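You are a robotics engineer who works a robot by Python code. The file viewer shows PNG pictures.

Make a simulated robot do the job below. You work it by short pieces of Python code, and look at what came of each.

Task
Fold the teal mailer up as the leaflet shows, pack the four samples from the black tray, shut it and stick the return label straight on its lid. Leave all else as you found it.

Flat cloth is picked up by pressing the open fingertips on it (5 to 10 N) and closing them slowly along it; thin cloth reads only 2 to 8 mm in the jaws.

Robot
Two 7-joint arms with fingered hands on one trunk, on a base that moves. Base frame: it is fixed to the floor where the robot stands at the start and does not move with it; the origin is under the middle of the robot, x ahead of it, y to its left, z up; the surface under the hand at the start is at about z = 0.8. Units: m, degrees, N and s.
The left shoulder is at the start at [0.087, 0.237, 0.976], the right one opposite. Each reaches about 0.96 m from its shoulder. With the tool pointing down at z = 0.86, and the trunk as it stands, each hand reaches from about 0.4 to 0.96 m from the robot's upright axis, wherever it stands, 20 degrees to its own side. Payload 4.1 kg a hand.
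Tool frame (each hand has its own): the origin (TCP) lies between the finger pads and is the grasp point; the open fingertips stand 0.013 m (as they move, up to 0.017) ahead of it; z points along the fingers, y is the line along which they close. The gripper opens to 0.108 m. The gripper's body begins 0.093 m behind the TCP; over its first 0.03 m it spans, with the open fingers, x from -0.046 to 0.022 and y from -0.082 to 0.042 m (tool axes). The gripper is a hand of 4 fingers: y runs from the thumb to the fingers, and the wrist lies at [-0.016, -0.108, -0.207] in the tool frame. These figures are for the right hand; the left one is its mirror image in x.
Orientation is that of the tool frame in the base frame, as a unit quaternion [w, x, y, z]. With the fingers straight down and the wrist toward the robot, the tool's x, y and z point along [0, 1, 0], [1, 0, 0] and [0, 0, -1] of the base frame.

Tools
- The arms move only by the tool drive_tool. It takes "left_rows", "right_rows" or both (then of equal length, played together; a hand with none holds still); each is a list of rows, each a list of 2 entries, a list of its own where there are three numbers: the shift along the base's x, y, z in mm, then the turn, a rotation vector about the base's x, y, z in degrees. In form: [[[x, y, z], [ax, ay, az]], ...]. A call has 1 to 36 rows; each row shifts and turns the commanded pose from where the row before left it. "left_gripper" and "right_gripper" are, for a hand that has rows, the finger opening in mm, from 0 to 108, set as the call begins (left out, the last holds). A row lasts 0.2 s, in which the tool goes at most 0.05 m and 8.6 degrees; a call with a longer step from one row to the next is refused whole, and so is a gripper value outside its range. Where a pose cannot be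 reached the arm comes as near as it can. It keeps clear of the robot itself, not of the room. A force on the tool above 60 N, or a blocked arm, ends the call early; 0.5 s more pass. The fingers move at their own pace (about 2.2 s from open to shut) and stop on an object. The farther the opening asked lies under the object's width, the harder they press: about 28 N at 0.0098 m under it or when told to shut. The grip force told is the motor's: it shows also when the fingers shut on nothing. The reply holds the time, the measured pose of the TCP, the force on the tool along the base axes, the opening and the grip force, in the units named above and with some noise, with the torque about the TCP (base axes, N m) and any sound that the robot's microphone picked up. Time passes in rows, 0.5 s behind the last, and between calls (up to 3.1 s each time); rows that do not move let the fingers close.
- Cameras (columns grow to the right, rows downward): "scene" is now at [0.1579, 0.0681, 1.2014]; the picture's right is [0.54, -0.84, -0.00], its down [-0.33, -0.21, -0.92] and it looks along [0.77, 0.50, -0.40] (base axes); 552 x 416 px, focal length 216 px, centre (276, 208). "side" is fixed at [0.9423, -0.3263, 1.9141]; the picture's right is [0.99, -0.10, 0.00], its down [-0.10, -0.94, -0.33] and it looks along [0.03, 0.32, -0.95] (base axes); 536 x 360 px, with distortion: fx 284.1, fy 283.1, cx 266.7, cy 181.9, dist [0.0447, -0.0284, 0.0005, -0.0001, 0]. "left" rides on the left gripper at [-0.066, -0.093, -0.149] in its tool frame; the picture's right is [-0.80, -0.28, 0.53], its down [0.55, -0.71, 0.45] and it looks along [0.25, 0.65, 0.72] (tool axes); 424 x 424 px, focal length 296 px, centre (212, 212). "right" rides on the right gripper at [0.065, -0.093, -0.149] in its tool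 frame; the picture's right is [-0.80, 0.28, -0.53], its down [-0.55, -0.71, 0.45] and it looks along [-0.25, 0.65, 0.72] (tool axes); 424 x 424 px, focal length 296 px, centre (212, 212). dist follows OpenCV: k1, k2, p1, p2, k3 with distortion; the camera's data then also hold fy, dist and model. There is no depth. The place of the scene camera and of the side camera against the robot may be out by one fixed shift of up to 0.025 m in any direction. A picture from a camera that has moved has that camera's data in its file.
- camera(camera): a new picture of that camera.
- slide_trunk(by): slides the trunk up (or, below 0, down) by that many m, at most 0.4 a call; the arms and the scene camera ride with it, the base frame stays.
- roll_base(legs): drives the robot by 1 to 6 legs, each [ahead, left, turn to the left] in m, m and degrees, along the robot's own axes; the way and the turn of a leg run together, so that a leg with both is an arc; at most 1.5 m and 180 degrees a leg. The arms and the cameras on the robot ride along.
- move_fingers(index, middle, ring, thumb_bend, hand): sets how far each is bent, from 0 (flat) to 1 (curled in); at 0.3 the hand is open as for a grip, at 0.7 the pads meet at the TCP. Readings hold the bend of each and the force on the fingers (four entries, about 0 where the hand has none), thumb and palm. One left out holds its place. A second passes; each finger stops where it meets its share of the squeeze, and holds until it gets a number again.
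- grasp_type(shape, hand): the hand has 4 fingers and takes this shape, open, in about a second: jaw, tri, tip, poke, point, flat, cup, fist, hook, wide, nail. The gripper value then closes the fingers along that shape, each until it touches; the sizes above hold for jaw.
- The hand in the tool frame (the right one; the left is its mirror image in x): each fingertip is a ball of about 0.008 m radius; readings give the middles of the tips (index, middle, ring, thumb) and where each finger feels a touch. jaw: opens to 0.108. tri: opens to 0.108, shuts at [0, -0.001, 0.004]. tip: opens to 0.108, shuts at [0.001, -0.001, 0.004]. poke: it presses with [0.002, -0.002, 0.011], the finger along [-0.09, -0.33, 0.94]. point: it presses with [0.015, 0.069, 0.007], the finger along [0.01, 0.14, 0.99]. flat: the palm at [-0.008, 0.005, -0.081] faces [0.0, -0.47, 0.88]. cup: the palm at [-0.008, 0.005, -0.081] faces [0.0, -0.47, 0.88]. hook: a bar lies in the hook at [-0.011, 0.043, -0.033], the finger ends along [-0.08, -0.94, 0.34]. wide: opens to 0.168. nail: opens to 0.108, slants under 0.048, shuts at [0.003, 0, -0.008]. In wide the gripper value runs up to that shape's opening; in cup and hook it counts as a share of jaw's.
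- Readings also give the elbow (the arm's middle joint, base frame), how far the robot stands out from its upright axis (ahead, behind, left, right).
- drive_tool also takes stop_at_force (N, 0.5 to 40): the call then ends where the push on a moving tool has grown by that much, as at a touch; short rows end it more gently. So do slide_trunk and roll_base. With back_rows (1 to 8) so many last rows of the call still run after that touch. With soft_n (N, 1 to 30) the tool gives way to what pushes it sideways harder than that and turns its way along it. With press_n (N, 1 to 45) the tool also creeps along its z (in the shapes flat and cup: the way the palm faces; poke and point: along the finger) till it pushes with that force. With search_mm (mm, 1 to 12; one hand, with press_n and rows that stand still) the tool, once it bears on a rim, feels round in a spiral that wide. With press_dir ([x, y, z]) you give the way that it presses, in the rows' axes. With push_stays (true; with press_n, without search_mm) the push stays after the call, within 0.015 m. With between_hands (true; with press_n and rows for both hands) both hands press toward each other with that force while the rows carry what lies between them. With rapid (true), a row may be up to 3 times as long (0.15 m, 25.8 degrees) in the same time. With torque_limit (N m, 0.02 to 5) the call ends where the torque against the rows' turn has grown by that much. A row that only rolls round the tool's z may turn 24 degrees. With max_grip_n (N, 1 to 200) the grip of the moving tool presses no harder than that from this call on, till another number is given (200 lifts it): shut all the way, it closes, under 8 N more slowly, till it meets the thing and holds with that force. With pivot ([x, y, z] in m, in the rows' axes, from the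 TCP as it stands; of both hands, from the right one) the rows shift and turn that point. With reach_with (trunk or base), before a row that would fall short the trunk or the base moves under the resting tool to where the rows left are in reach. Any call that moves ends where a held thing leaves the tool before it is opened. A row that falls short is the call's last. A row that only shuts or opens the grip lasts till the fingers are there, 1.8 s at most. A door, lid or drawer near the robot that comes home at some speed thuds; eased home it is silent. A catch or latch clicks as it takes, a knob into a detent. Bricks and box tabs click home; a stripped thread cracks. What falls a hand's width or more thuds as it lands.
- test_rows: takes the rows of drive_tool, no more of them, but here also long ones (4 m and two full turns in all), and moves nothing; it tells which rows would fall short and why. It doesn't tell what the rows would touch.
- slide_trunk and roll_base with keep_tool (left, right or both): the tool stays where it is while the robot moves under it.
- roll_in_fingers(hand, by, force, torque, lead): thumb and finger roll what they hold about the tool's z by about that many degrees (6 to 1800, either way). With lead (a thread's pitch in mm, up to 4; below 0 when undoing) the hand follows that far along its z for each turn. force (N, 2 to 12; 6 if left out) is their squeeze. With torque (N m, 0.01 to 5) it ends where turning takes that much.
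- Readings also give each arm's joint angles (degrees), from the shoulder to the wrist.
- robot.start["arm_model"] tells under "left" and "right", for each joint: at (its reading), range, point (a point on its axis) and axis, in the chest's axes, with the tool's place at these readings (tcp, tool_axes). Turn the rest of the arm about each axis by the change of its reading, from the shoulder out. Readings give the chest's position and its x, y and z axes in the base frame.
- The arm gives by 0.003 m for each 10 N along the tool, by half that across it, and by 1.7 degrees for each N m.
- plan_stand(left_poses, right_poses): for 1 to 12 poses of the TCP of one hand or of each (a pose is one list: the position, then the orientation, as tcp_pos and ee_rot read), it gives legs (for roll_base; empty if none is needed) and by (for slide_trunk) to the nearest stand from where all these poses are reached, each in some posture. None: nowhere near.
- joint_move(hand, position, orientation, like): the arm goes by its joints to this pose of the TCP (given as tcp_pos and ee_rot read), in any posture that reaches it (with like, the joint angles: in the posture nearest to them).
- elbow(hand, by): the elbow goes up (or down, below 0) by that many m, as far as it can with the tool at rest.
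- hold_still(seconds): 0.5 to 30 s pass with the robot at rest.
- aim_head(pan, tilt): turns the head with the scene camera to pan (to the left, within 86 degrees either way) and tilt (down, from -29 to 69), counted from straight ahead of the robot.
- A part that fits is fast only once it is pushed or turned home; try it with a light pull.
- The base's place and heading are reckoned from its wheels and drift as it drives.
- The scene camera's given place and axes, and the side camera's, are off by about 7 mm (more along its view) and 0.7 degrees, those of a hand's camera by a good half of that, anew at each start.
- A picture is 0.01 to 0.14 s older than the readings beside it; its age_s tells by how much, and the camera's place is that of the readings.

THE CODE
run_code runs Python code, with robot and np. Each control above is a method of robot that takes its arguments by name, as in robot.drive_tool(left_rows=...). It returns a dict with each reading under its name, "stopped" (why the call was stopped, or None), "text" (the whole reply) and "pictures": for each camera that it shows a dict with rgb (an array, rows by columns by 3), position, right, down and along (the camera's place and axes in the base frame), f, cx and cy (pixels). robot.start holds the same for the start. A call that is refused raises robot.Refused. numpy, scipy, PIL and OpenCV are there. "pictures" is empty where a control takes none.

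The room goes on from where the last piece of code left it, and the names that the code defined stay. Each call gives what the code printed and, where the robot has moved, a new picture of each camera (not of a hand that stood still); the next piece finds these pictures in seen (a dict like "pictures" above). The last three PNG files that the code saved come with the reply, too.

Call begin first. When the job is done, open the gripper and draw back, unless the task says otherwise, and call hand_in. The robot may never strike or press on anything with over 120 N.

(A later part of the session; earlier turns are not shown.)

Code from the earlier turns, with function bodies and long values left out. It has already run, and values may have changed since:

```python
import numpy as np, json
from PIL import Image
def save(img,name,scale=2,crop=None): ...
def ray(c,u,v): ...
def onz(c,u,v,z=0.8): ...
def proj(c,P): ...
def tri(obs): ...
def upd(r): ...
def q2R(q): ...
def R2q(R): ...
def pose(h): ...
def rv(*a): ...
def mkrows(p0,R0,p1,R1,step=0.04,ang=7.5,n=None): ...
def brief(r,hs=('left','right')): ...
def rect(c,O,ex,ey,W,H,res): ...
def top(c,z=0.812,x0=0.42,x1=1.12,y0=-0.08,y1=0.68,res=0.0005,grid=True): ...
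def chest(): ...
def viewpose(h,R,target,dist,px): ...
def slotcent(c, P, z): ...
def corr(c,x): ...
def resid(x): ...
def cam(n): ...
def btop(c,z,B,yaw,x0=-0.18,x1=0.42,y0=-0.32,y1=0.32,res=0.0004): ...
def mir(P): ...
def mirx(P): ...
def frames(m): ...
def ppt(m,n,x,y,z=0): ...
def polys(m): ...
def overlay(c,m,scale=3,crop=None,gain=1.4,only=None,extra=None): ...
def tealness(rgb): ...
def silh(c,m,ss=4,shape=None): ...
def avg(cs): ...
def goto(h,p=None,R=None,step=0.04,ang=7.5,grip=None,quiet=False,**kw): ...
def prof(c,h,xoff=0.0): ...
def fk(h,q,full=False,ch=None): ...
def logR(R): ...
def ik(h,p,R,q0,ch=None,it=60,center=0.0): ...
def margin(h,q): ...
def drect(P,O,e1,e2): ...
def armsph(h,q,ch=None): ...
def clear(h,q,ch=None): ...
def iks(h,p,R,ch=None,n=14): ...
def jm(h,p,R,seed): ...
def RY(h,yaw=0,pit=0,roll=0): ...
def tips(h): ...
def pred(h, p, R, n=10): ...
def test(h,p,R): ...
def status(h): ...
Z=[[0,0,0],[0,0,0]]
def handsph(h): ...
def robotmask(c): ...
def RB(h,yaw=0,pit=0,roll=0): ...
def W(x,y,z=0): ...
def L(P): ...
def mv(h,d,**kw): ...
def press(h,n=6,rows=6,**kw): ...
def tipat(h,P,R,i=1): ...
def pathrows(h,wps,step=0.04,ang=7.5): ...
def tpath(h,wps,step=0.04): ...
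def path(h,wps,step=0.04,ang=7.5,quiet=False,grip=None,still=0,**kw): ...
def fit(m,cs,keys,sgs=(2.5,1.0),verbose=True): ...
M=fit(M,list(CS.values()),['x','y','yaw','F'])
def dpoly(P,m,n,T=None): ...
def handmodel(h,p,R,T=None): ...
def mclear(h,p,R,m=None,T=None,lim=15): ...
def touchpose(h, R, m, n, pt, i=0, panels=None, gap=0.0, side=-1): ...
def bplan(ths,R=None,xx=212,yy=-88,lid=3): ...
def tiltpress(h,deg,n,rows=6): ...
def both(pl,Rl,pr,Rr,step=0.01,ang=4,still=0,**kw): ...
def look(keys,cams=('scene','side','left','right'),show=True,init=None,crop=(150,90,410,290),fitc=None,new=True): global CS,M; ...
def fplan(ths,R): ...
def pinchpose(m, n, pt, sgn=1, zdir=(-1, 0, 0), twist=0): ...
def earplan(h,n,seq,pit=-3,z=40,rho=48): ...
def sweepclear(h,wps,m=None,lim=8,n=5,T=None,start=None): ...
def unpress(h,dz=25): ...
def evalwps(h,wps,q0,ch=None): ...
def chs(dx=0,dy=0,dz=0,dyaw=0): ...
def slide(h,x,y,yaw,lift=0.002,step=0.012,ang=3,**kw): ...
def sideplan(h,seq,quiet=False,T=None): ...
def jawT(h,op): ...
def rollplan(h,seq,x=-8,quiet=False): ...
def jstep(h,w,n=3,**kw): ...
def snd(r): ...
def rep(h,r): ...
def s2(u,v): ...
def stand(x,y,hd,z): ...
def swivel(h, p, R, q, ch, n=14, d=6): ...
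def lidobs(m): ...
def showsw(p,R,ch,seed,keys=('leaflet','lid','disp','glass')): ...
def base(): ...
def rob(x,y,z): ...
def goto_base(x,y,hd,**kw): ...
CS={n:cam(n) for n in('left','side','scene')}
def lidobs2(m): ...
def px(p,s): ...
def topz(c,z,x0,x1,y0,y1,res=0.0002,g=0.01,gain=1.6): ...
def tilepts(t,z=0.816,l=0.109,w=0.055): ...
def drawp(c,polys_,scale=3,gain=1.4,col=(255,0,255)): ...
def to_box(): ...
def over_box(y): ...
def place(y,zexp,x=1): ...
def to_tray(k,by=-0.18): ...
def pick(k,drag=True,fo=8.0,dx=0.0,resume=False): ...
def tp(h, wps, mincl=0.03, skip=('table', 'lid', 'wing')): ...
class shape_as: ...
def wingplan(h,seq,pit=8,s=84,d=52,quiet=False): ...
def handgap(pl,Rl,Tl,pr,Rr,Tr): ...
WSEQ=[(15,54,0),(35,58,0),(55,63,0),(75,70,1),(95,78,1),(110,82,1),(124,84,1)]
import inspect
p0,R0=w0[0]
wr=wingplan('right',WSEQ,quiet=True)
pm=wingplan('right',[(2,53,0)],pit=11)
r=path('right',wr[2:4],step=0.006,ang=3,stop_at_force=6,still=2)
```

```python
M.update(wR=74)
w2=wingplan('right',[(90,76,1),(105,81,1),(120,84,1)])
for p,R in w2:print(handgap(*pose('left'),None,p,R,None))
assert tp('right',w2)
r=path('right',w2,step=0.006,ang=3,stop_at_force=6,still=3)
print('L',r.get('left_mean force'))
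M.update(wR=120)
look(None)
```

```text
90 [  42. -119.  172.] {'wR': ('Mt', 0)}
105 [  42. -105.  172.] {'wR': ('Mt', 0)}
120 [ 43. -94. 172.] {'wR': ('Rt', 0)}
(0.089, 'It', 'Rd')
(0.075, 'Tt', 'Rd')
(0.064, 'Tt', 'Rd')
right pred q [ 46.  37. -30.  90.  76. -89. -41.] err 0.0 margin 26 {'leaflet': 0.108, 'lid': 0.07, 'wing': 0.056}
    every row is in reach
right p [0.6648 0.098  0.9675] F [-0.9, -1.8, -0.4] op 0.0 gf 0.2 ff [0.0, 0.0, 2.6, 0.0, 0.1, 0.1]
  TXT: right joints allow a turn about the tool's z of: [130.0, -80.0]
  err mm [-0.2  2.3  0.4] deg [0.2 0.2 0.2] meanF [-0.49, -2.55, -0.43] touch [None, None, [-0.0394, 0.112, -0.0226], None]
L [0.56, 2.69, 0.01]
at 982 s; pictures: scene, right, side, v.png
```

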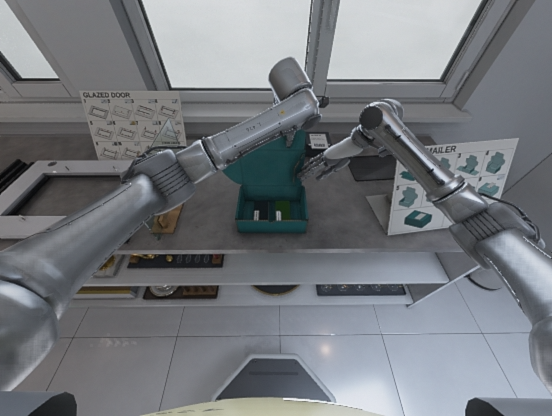

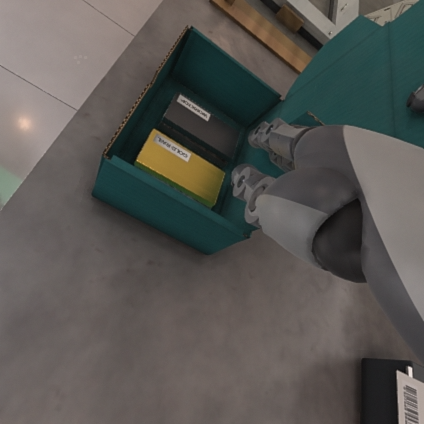

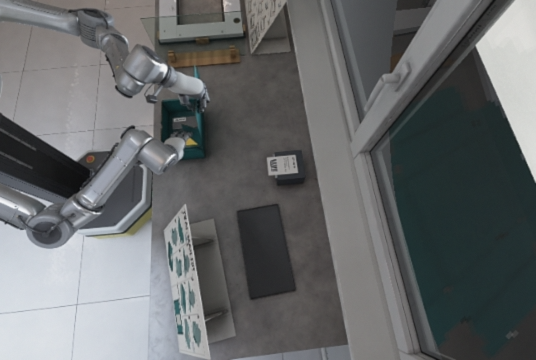

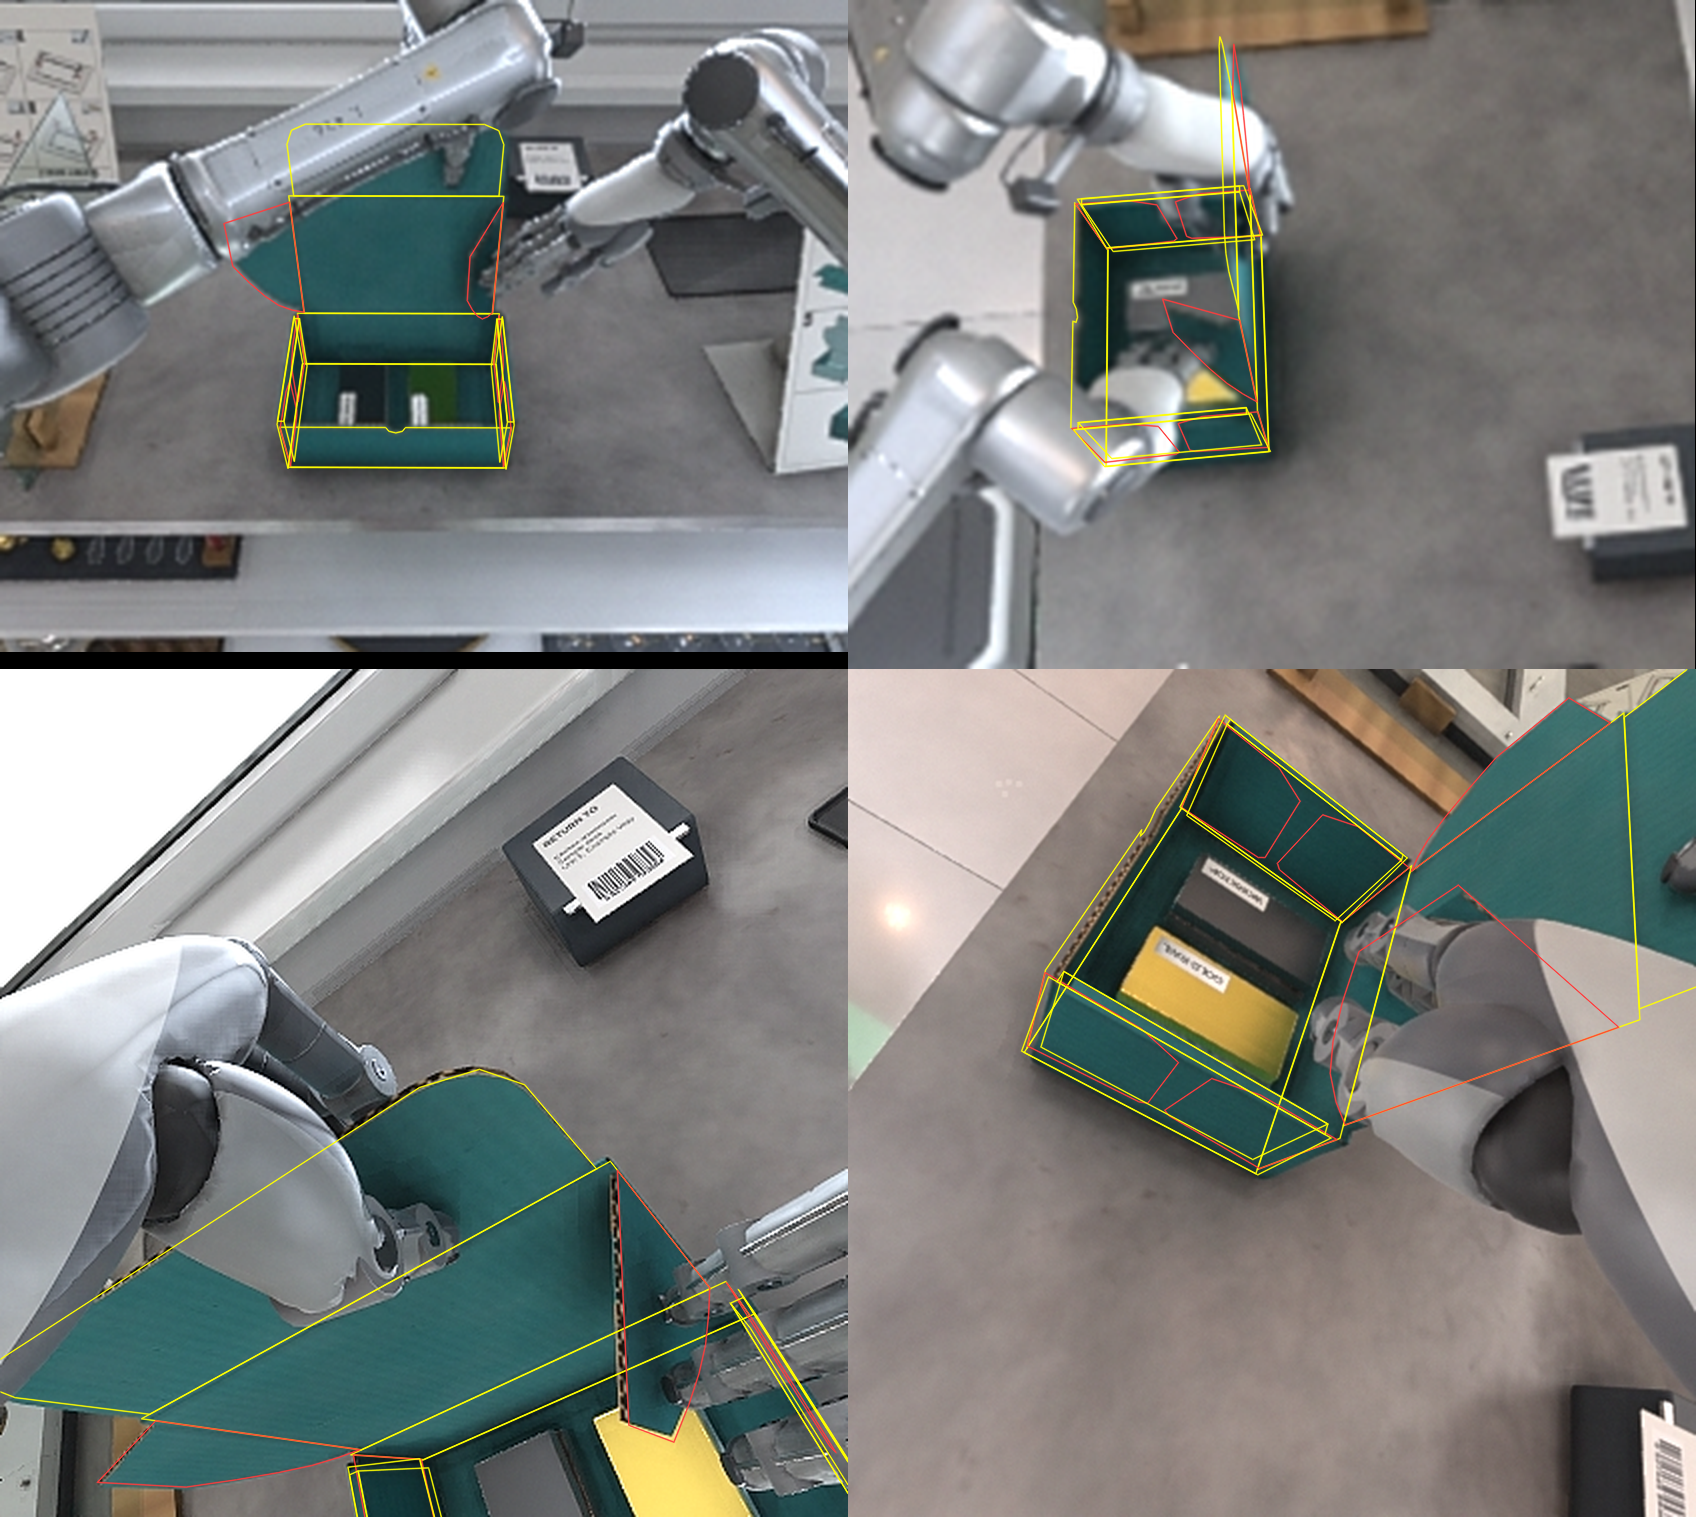

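```python
wb=wingplan('right',[(105,81,1),(90,76,1),(72,72,1)],quiet=True)
wb.append((wb[-1][0]+[0,-0.02,0],wb[-1][1]))
r=path('right',wb,step=0.01,ang=4,still=3)
look(['wR'],init={'wR':88},fitc=('scene','left','right'))
```

```text
right p [0.6458 0.0375 0.9705] F [1.7, 0.5, -0.4] op 0.0 gf 0.0 ff [0.0, 0.1, 0.1, 0.0, 0.0, 0.0]
  TXT: right joints allow a turn about the tool's z of: [170.0, -130.0]
  err mm [-0.6 -0.7  1.6] deg [ 0.   0.2 -0.1] meanF [0.22, -0.24, 0.1] touch None
{'wR': 80.2} rms 0.287
at 985 s; pictures: scene, right, side, v.png
```

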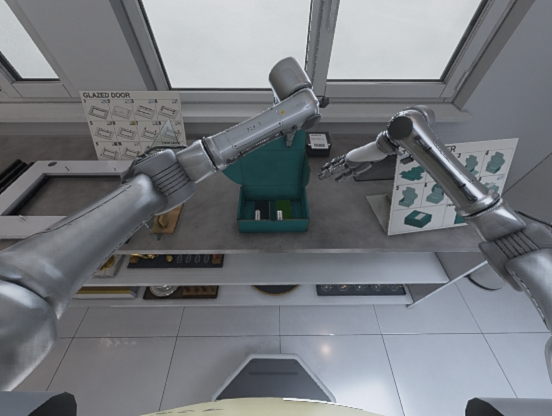

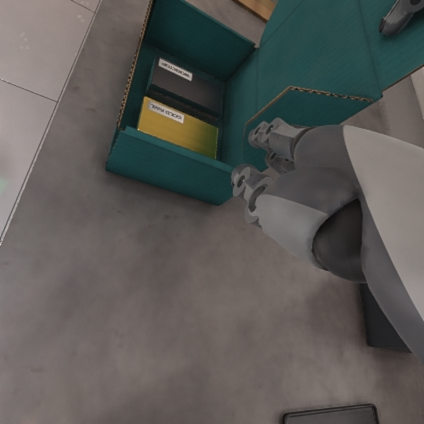

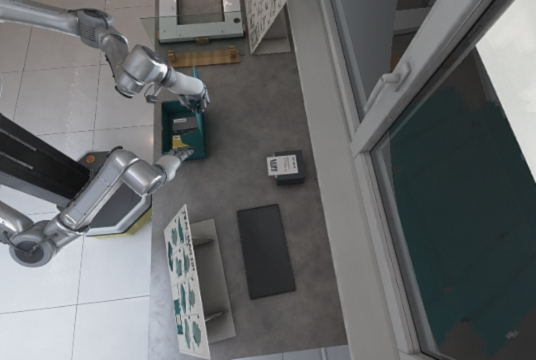

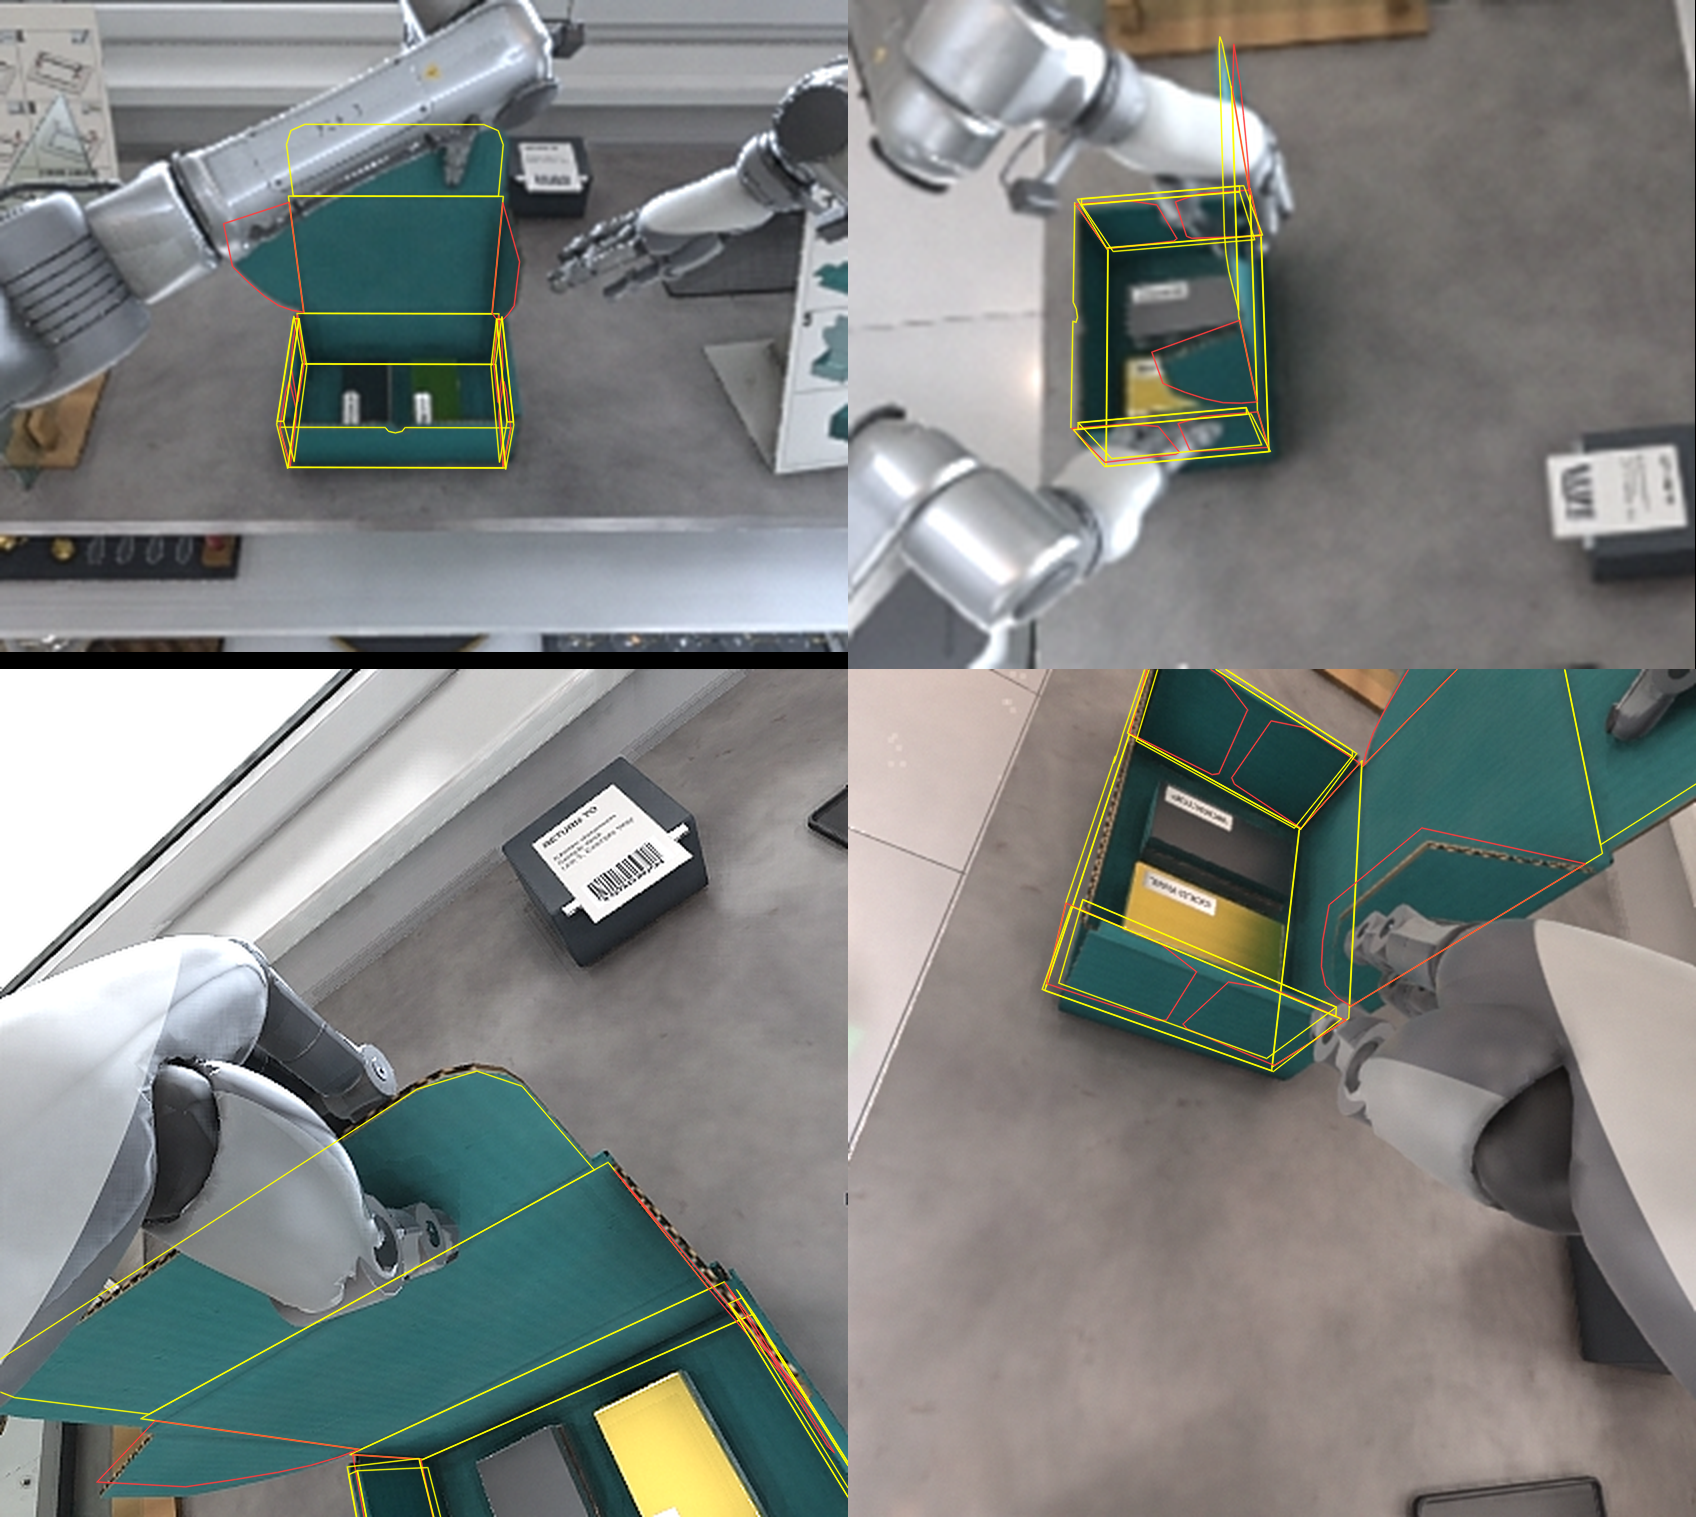

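```python
look(['x','y','yaw','lid','wR','T'],init={'x':0.650,'y':0.299,'yaw':2.3,'lid':0,'T':3,'wR':78},fitc=('scene','left','right'),new=False)
```

```text
{'x': 0.6498, 'y': 0.298, 'yaw': 2.3, 'lid': 4.0, 'wR': 84.5, 'T': -9.7} rms 0.189
at 985 s; pictures: v.png
```

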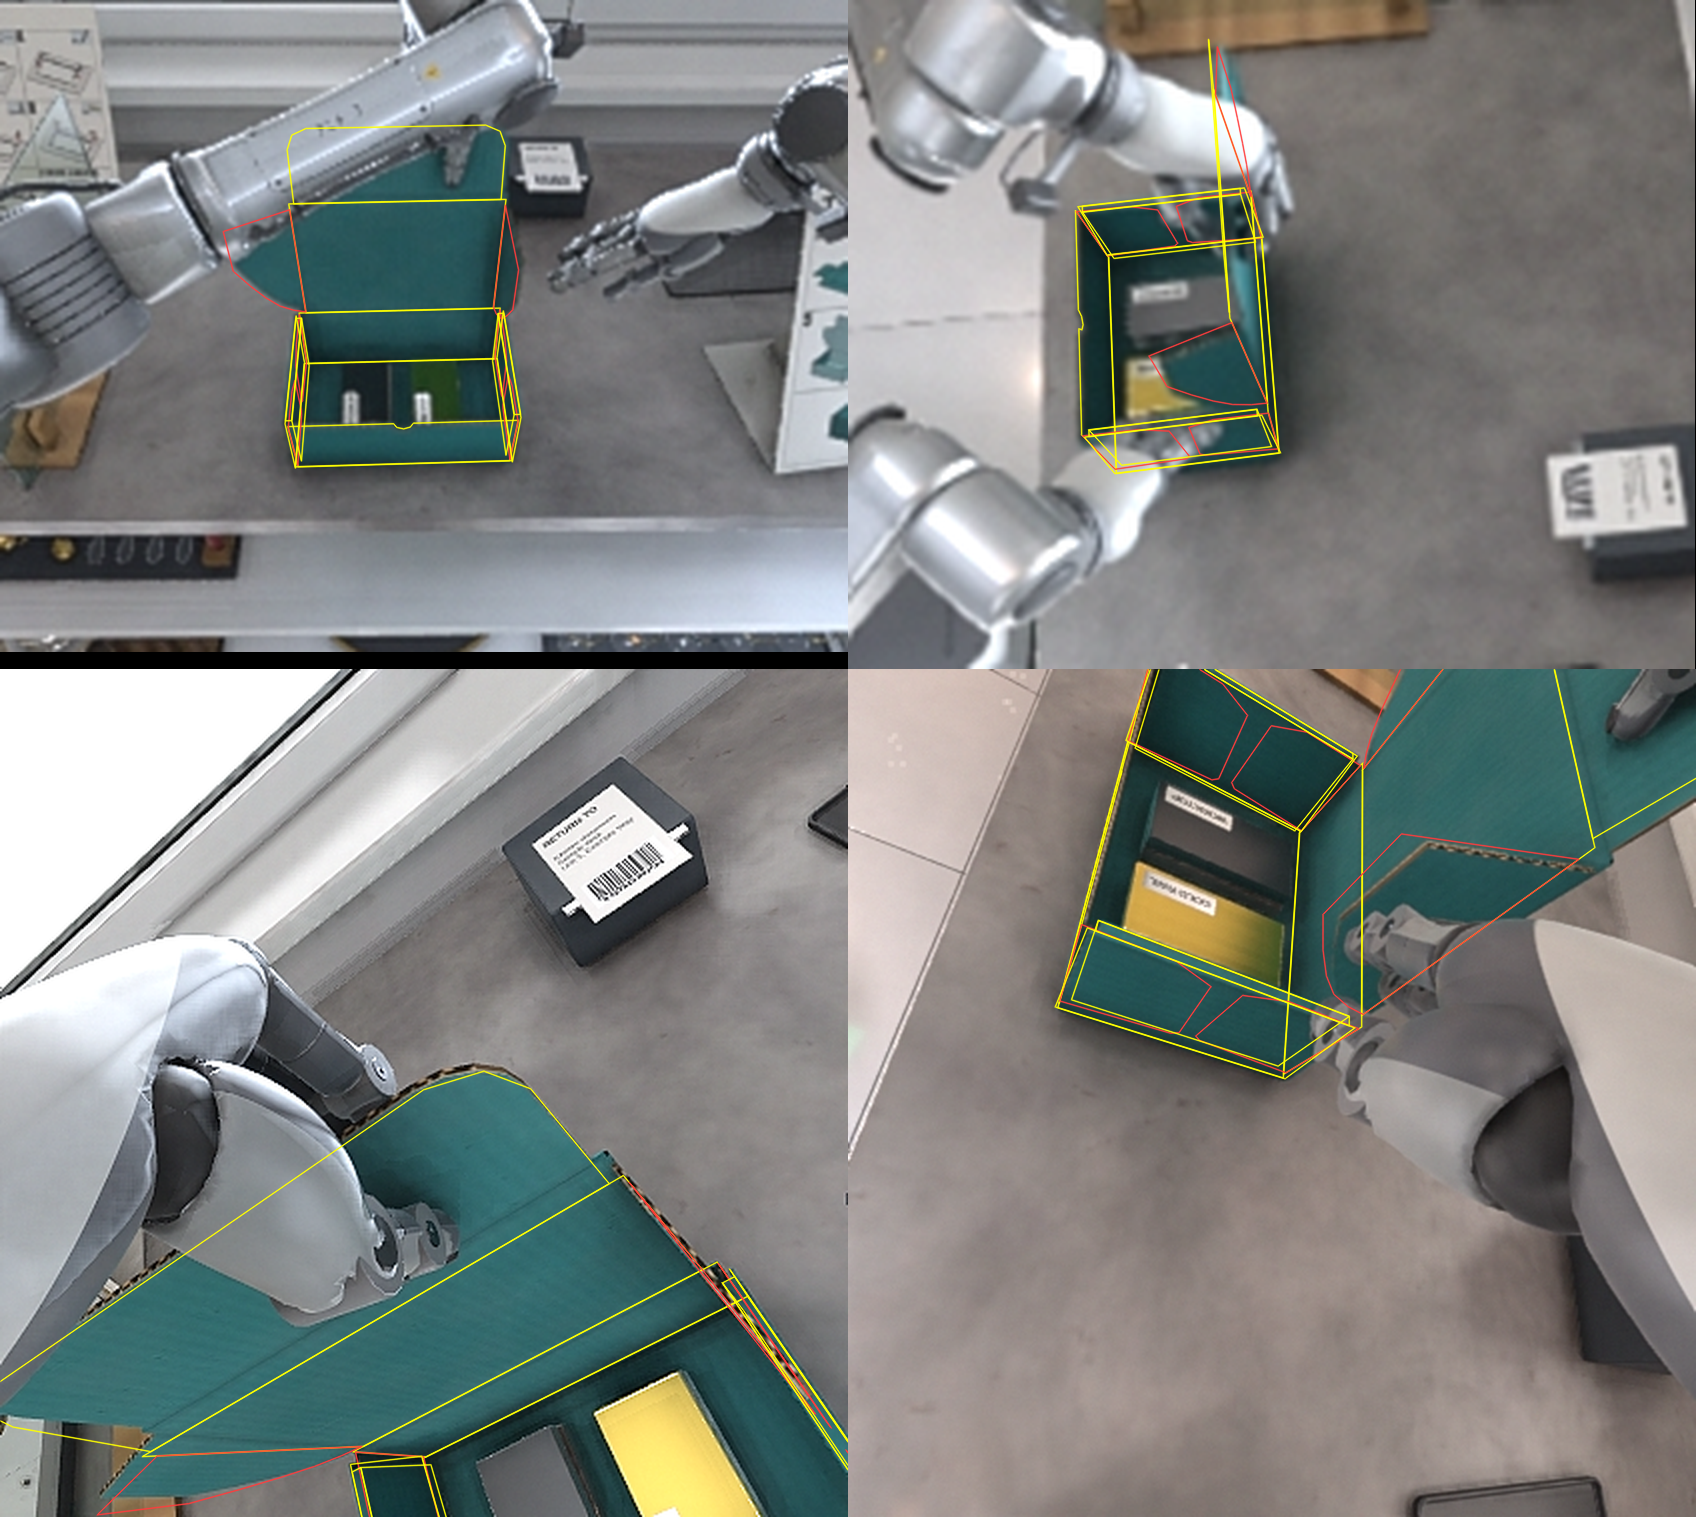

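```python
M.update(x=0.6505,y=0.298,yaw=2.4,lid=-0.8,T=3)
print(L(CS['left']['position']).round(1))
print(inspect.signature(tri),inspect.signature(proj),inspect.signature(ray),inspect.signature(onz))
for a in (76,80,84,88):
    m=dict(M,wR=a)
    print(a,[np.round(proj(CS[n],ppt(m,'wR',275,-181.5)),1) for n in('left','right','scene')],np.round(proj(CS['right'],ppt(m,'wR',300,-109.5)),1))
M.update(wR=82)
look(None,new=False)
```

```text
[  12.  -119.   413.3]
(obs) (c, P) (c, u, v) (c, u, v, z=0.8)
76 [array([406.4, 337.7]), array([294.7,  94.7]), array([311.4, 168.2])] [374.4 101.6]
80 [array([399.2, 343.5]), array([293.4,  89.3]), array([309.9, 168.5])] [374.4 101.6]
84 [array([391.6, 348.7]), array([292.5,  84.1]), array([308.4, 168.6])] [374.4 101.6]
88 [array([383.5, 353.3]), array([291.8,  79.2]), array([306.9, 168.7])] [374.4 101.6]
at 985 s; pictures: v.png
```

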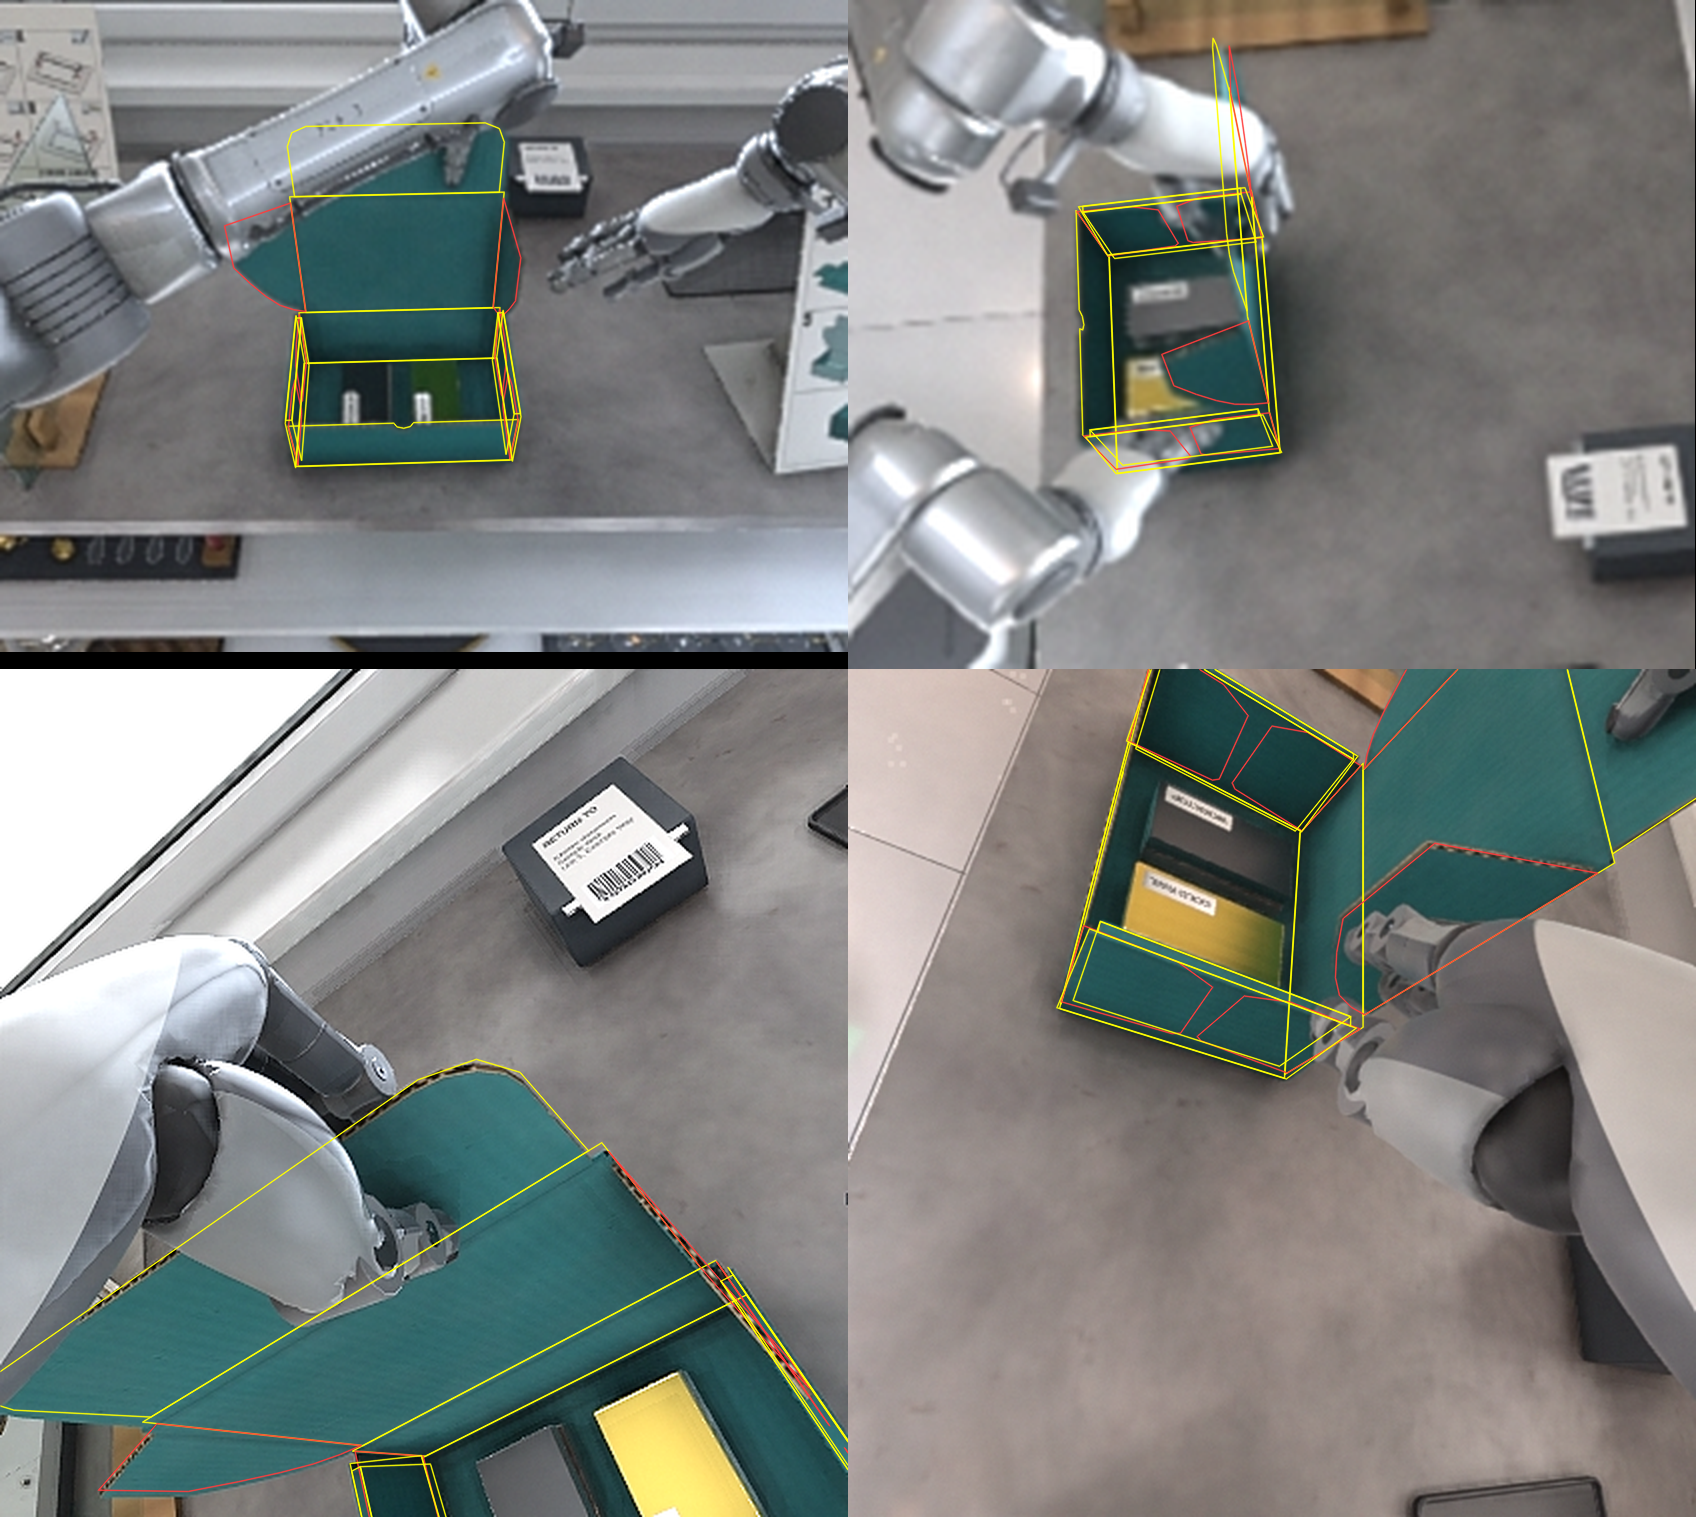

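```python
Mfree=dict(M)
M.update(x=0.6446,y=0.3034,yaw=0.1,lid=-2.1,T=1.2)
w3=wingplan('right',[(72,72,1),(90,76,1),(105,81,1),(118,84,1),(127,85,1)])
assert tp('right',w3)
r=path('right',w3,step=0.008,ang=4,stop_at_force=6,still=4)
c127=cam('left');print([ (a,np.round(proj(c127,ppt(dict(M,wR=a),'wR',275,-181.5)),1)) for a in(120,125,130)])
save(c127,'a.png',2) if False else Image.fromarray(overlay(c127,dict(M,wR=127),2)).save('a.png')
r=path('right',wb,step=0.01,ang=4,still=3)
M.update(Mfree);M.update(wR=87)
look(None)
```

```text
72 [  51. -144.  171.] {'wR': ('It', 0)}
90 [  42. -119.  172.] {'wR': ('Mt', 0)}
105 [  42. -105.  172.] {'wR': ('Mt', 0)}
118 [ 42. -98. 172.] {'wR': ('Rt', 0)}
127 [ 42. -93. 172.] {'wR': ('Rt', 0)}
right pred q [ 47.  37. -31.  90.  76. -89. -41.] err 0.0001 margin 26 {'leaflet': 0.096, 'lid': 0.066, 'wing': 0.057}
    every row is in reach
right p [0.6654 0.0993 0.969 ] F [-0.4, -1.4, 0.3] op 0.0 gf 0.0 ff [0.0, 0.0, 2.2, 0.0, 0.0, 0.0]
  TXT: right joints allow a turn about the tool's z of: [130.0, -80.0]
  err mm [-0.8 -1.1 -1.3] deg [-0.2 -0.1 -0.1] meanF [-0.69, -2.27, 0.69] touch [None, None, [-0.0405, 0.1129, -0.0238], None]
[(120, array([314.2, 377.4])), (125, array([303.9, 374.7])), (130, array([294.2, 371.1]))]
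right p [0.6484 0.0389 0.9675] F [-0.4, -0.8, -0.8] op 0.0 gf 0.0 ff [0.0, 0.0, 0.0, 0.1, 0.0, 0.0]
  TXT: right joints allow a turn about the tool's z of: [170.0, -130.0]
  err mm [ 2.   0.7 -1.4] deg [ 0.2 -0.1  0.3] meanF [-0.17, -0.31, -0.09] touch None
at 992 s; pictures: scene, side, a.png, v.png
```

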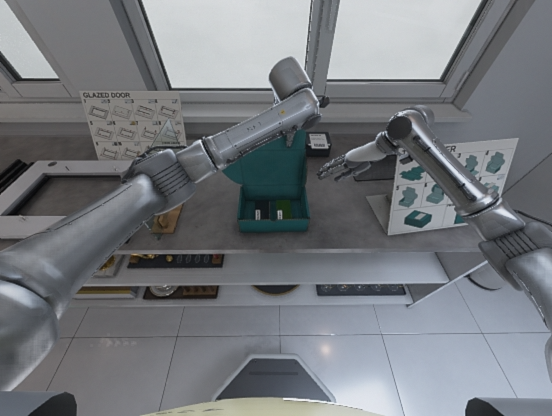

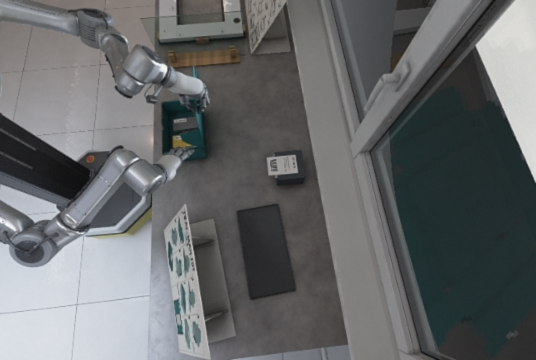

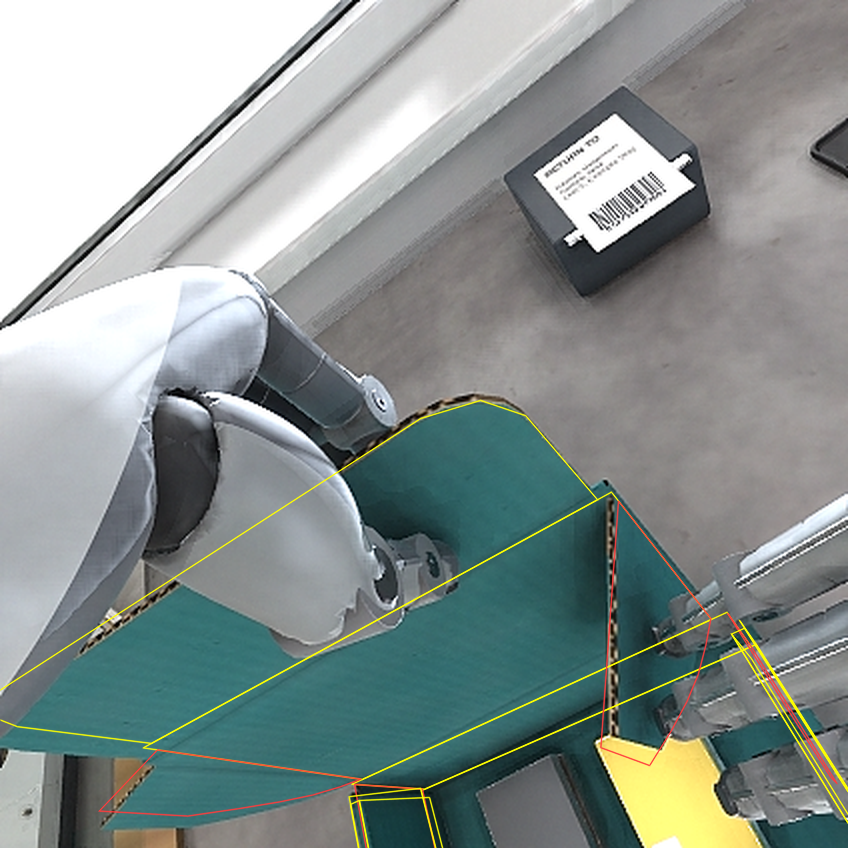

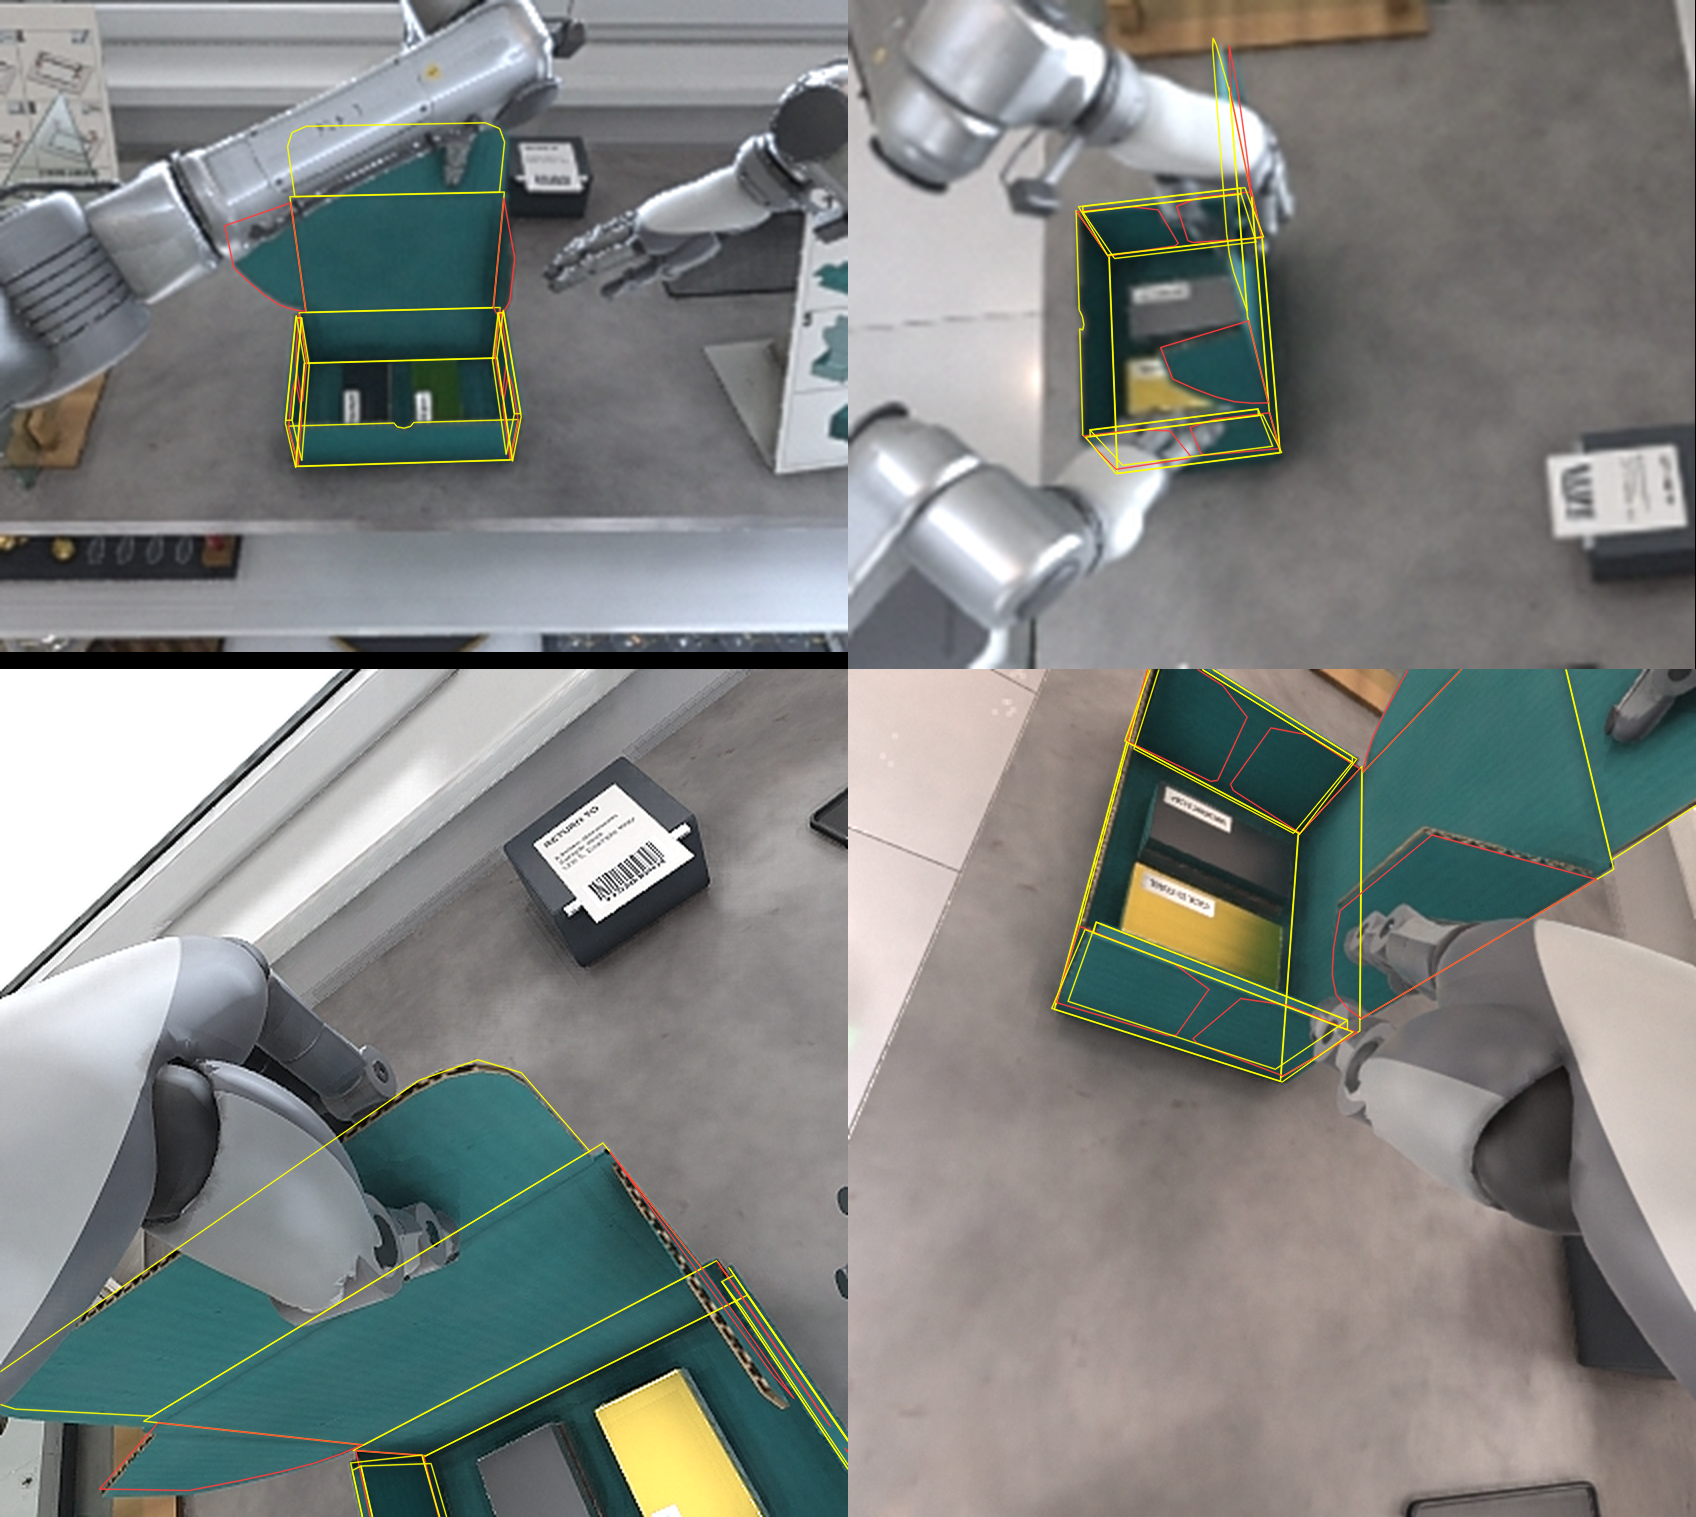

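```python
M.update(wR=89)
pr,Rr=pose('right')
wq=[(pr+[-0.01,-0.02,0.03],RB('right',45,8)),(np.array([0.63,0.04,1.05]),RB('right',15,5))]
assert tp('right',wq);sweepclear('right',wq,lim=20)
path('right',wq,step=0.03,quiet=True)
r=upd(robot.drive_tool(left_rows=[Z]*5,left_gripper=60));rep('left',r)
pl,Rl=pose('left');e_y=rv(0,0,M['yaw'])@[0,1,0]
wl=[(pl+[0,0,0.028],Rl),(pl+e_y*0.235+[0,0,0.028],Rl)]
assert tp('left',wl);sweepclear('left',wl,lim=20)
path('left',wl,step=0.025,quiet=True)
r=upd(robot.grasp_type(shape='jaw',hand='right'))
look(['x','y','yaw','lid','wR','wL','T'],fitc=('scene','left','right'))
```

```text
right pred q [ 36.  43. -23. 118.  46. -94.  31.] err 0.0 margin 21 {'leaflet': 0.095, 'lid': 0.138, 'wing': 0.098}
    every row is in reach
sweep [{}, {}]
op 0.0593 f [137. -51. 251.] th [ 63. -48. 257.] F [-0.11, 0.01, 0.08] ff [0.0, 0.0, 0.0, 0.0, 0.1, 0.1] gf 0.1 []
left pred q [ 55.  37. -37.  96.  38. -92.  51.] err 0.0 margin 20 {'glass': 0.104, 'lid': 0.041, 'wing': 0.138}
    every row is in reach
sweep [{}, {}]
{'x': 0.6519, 'y': 0.2984, 'yaw': 2.4, 'lid': 1.0, 'wR': 91.0, 'wL': 1.0, 'T': -0.1} rms 0.115
at 1000 s; pictures: scene, right, left, side, v.png
```

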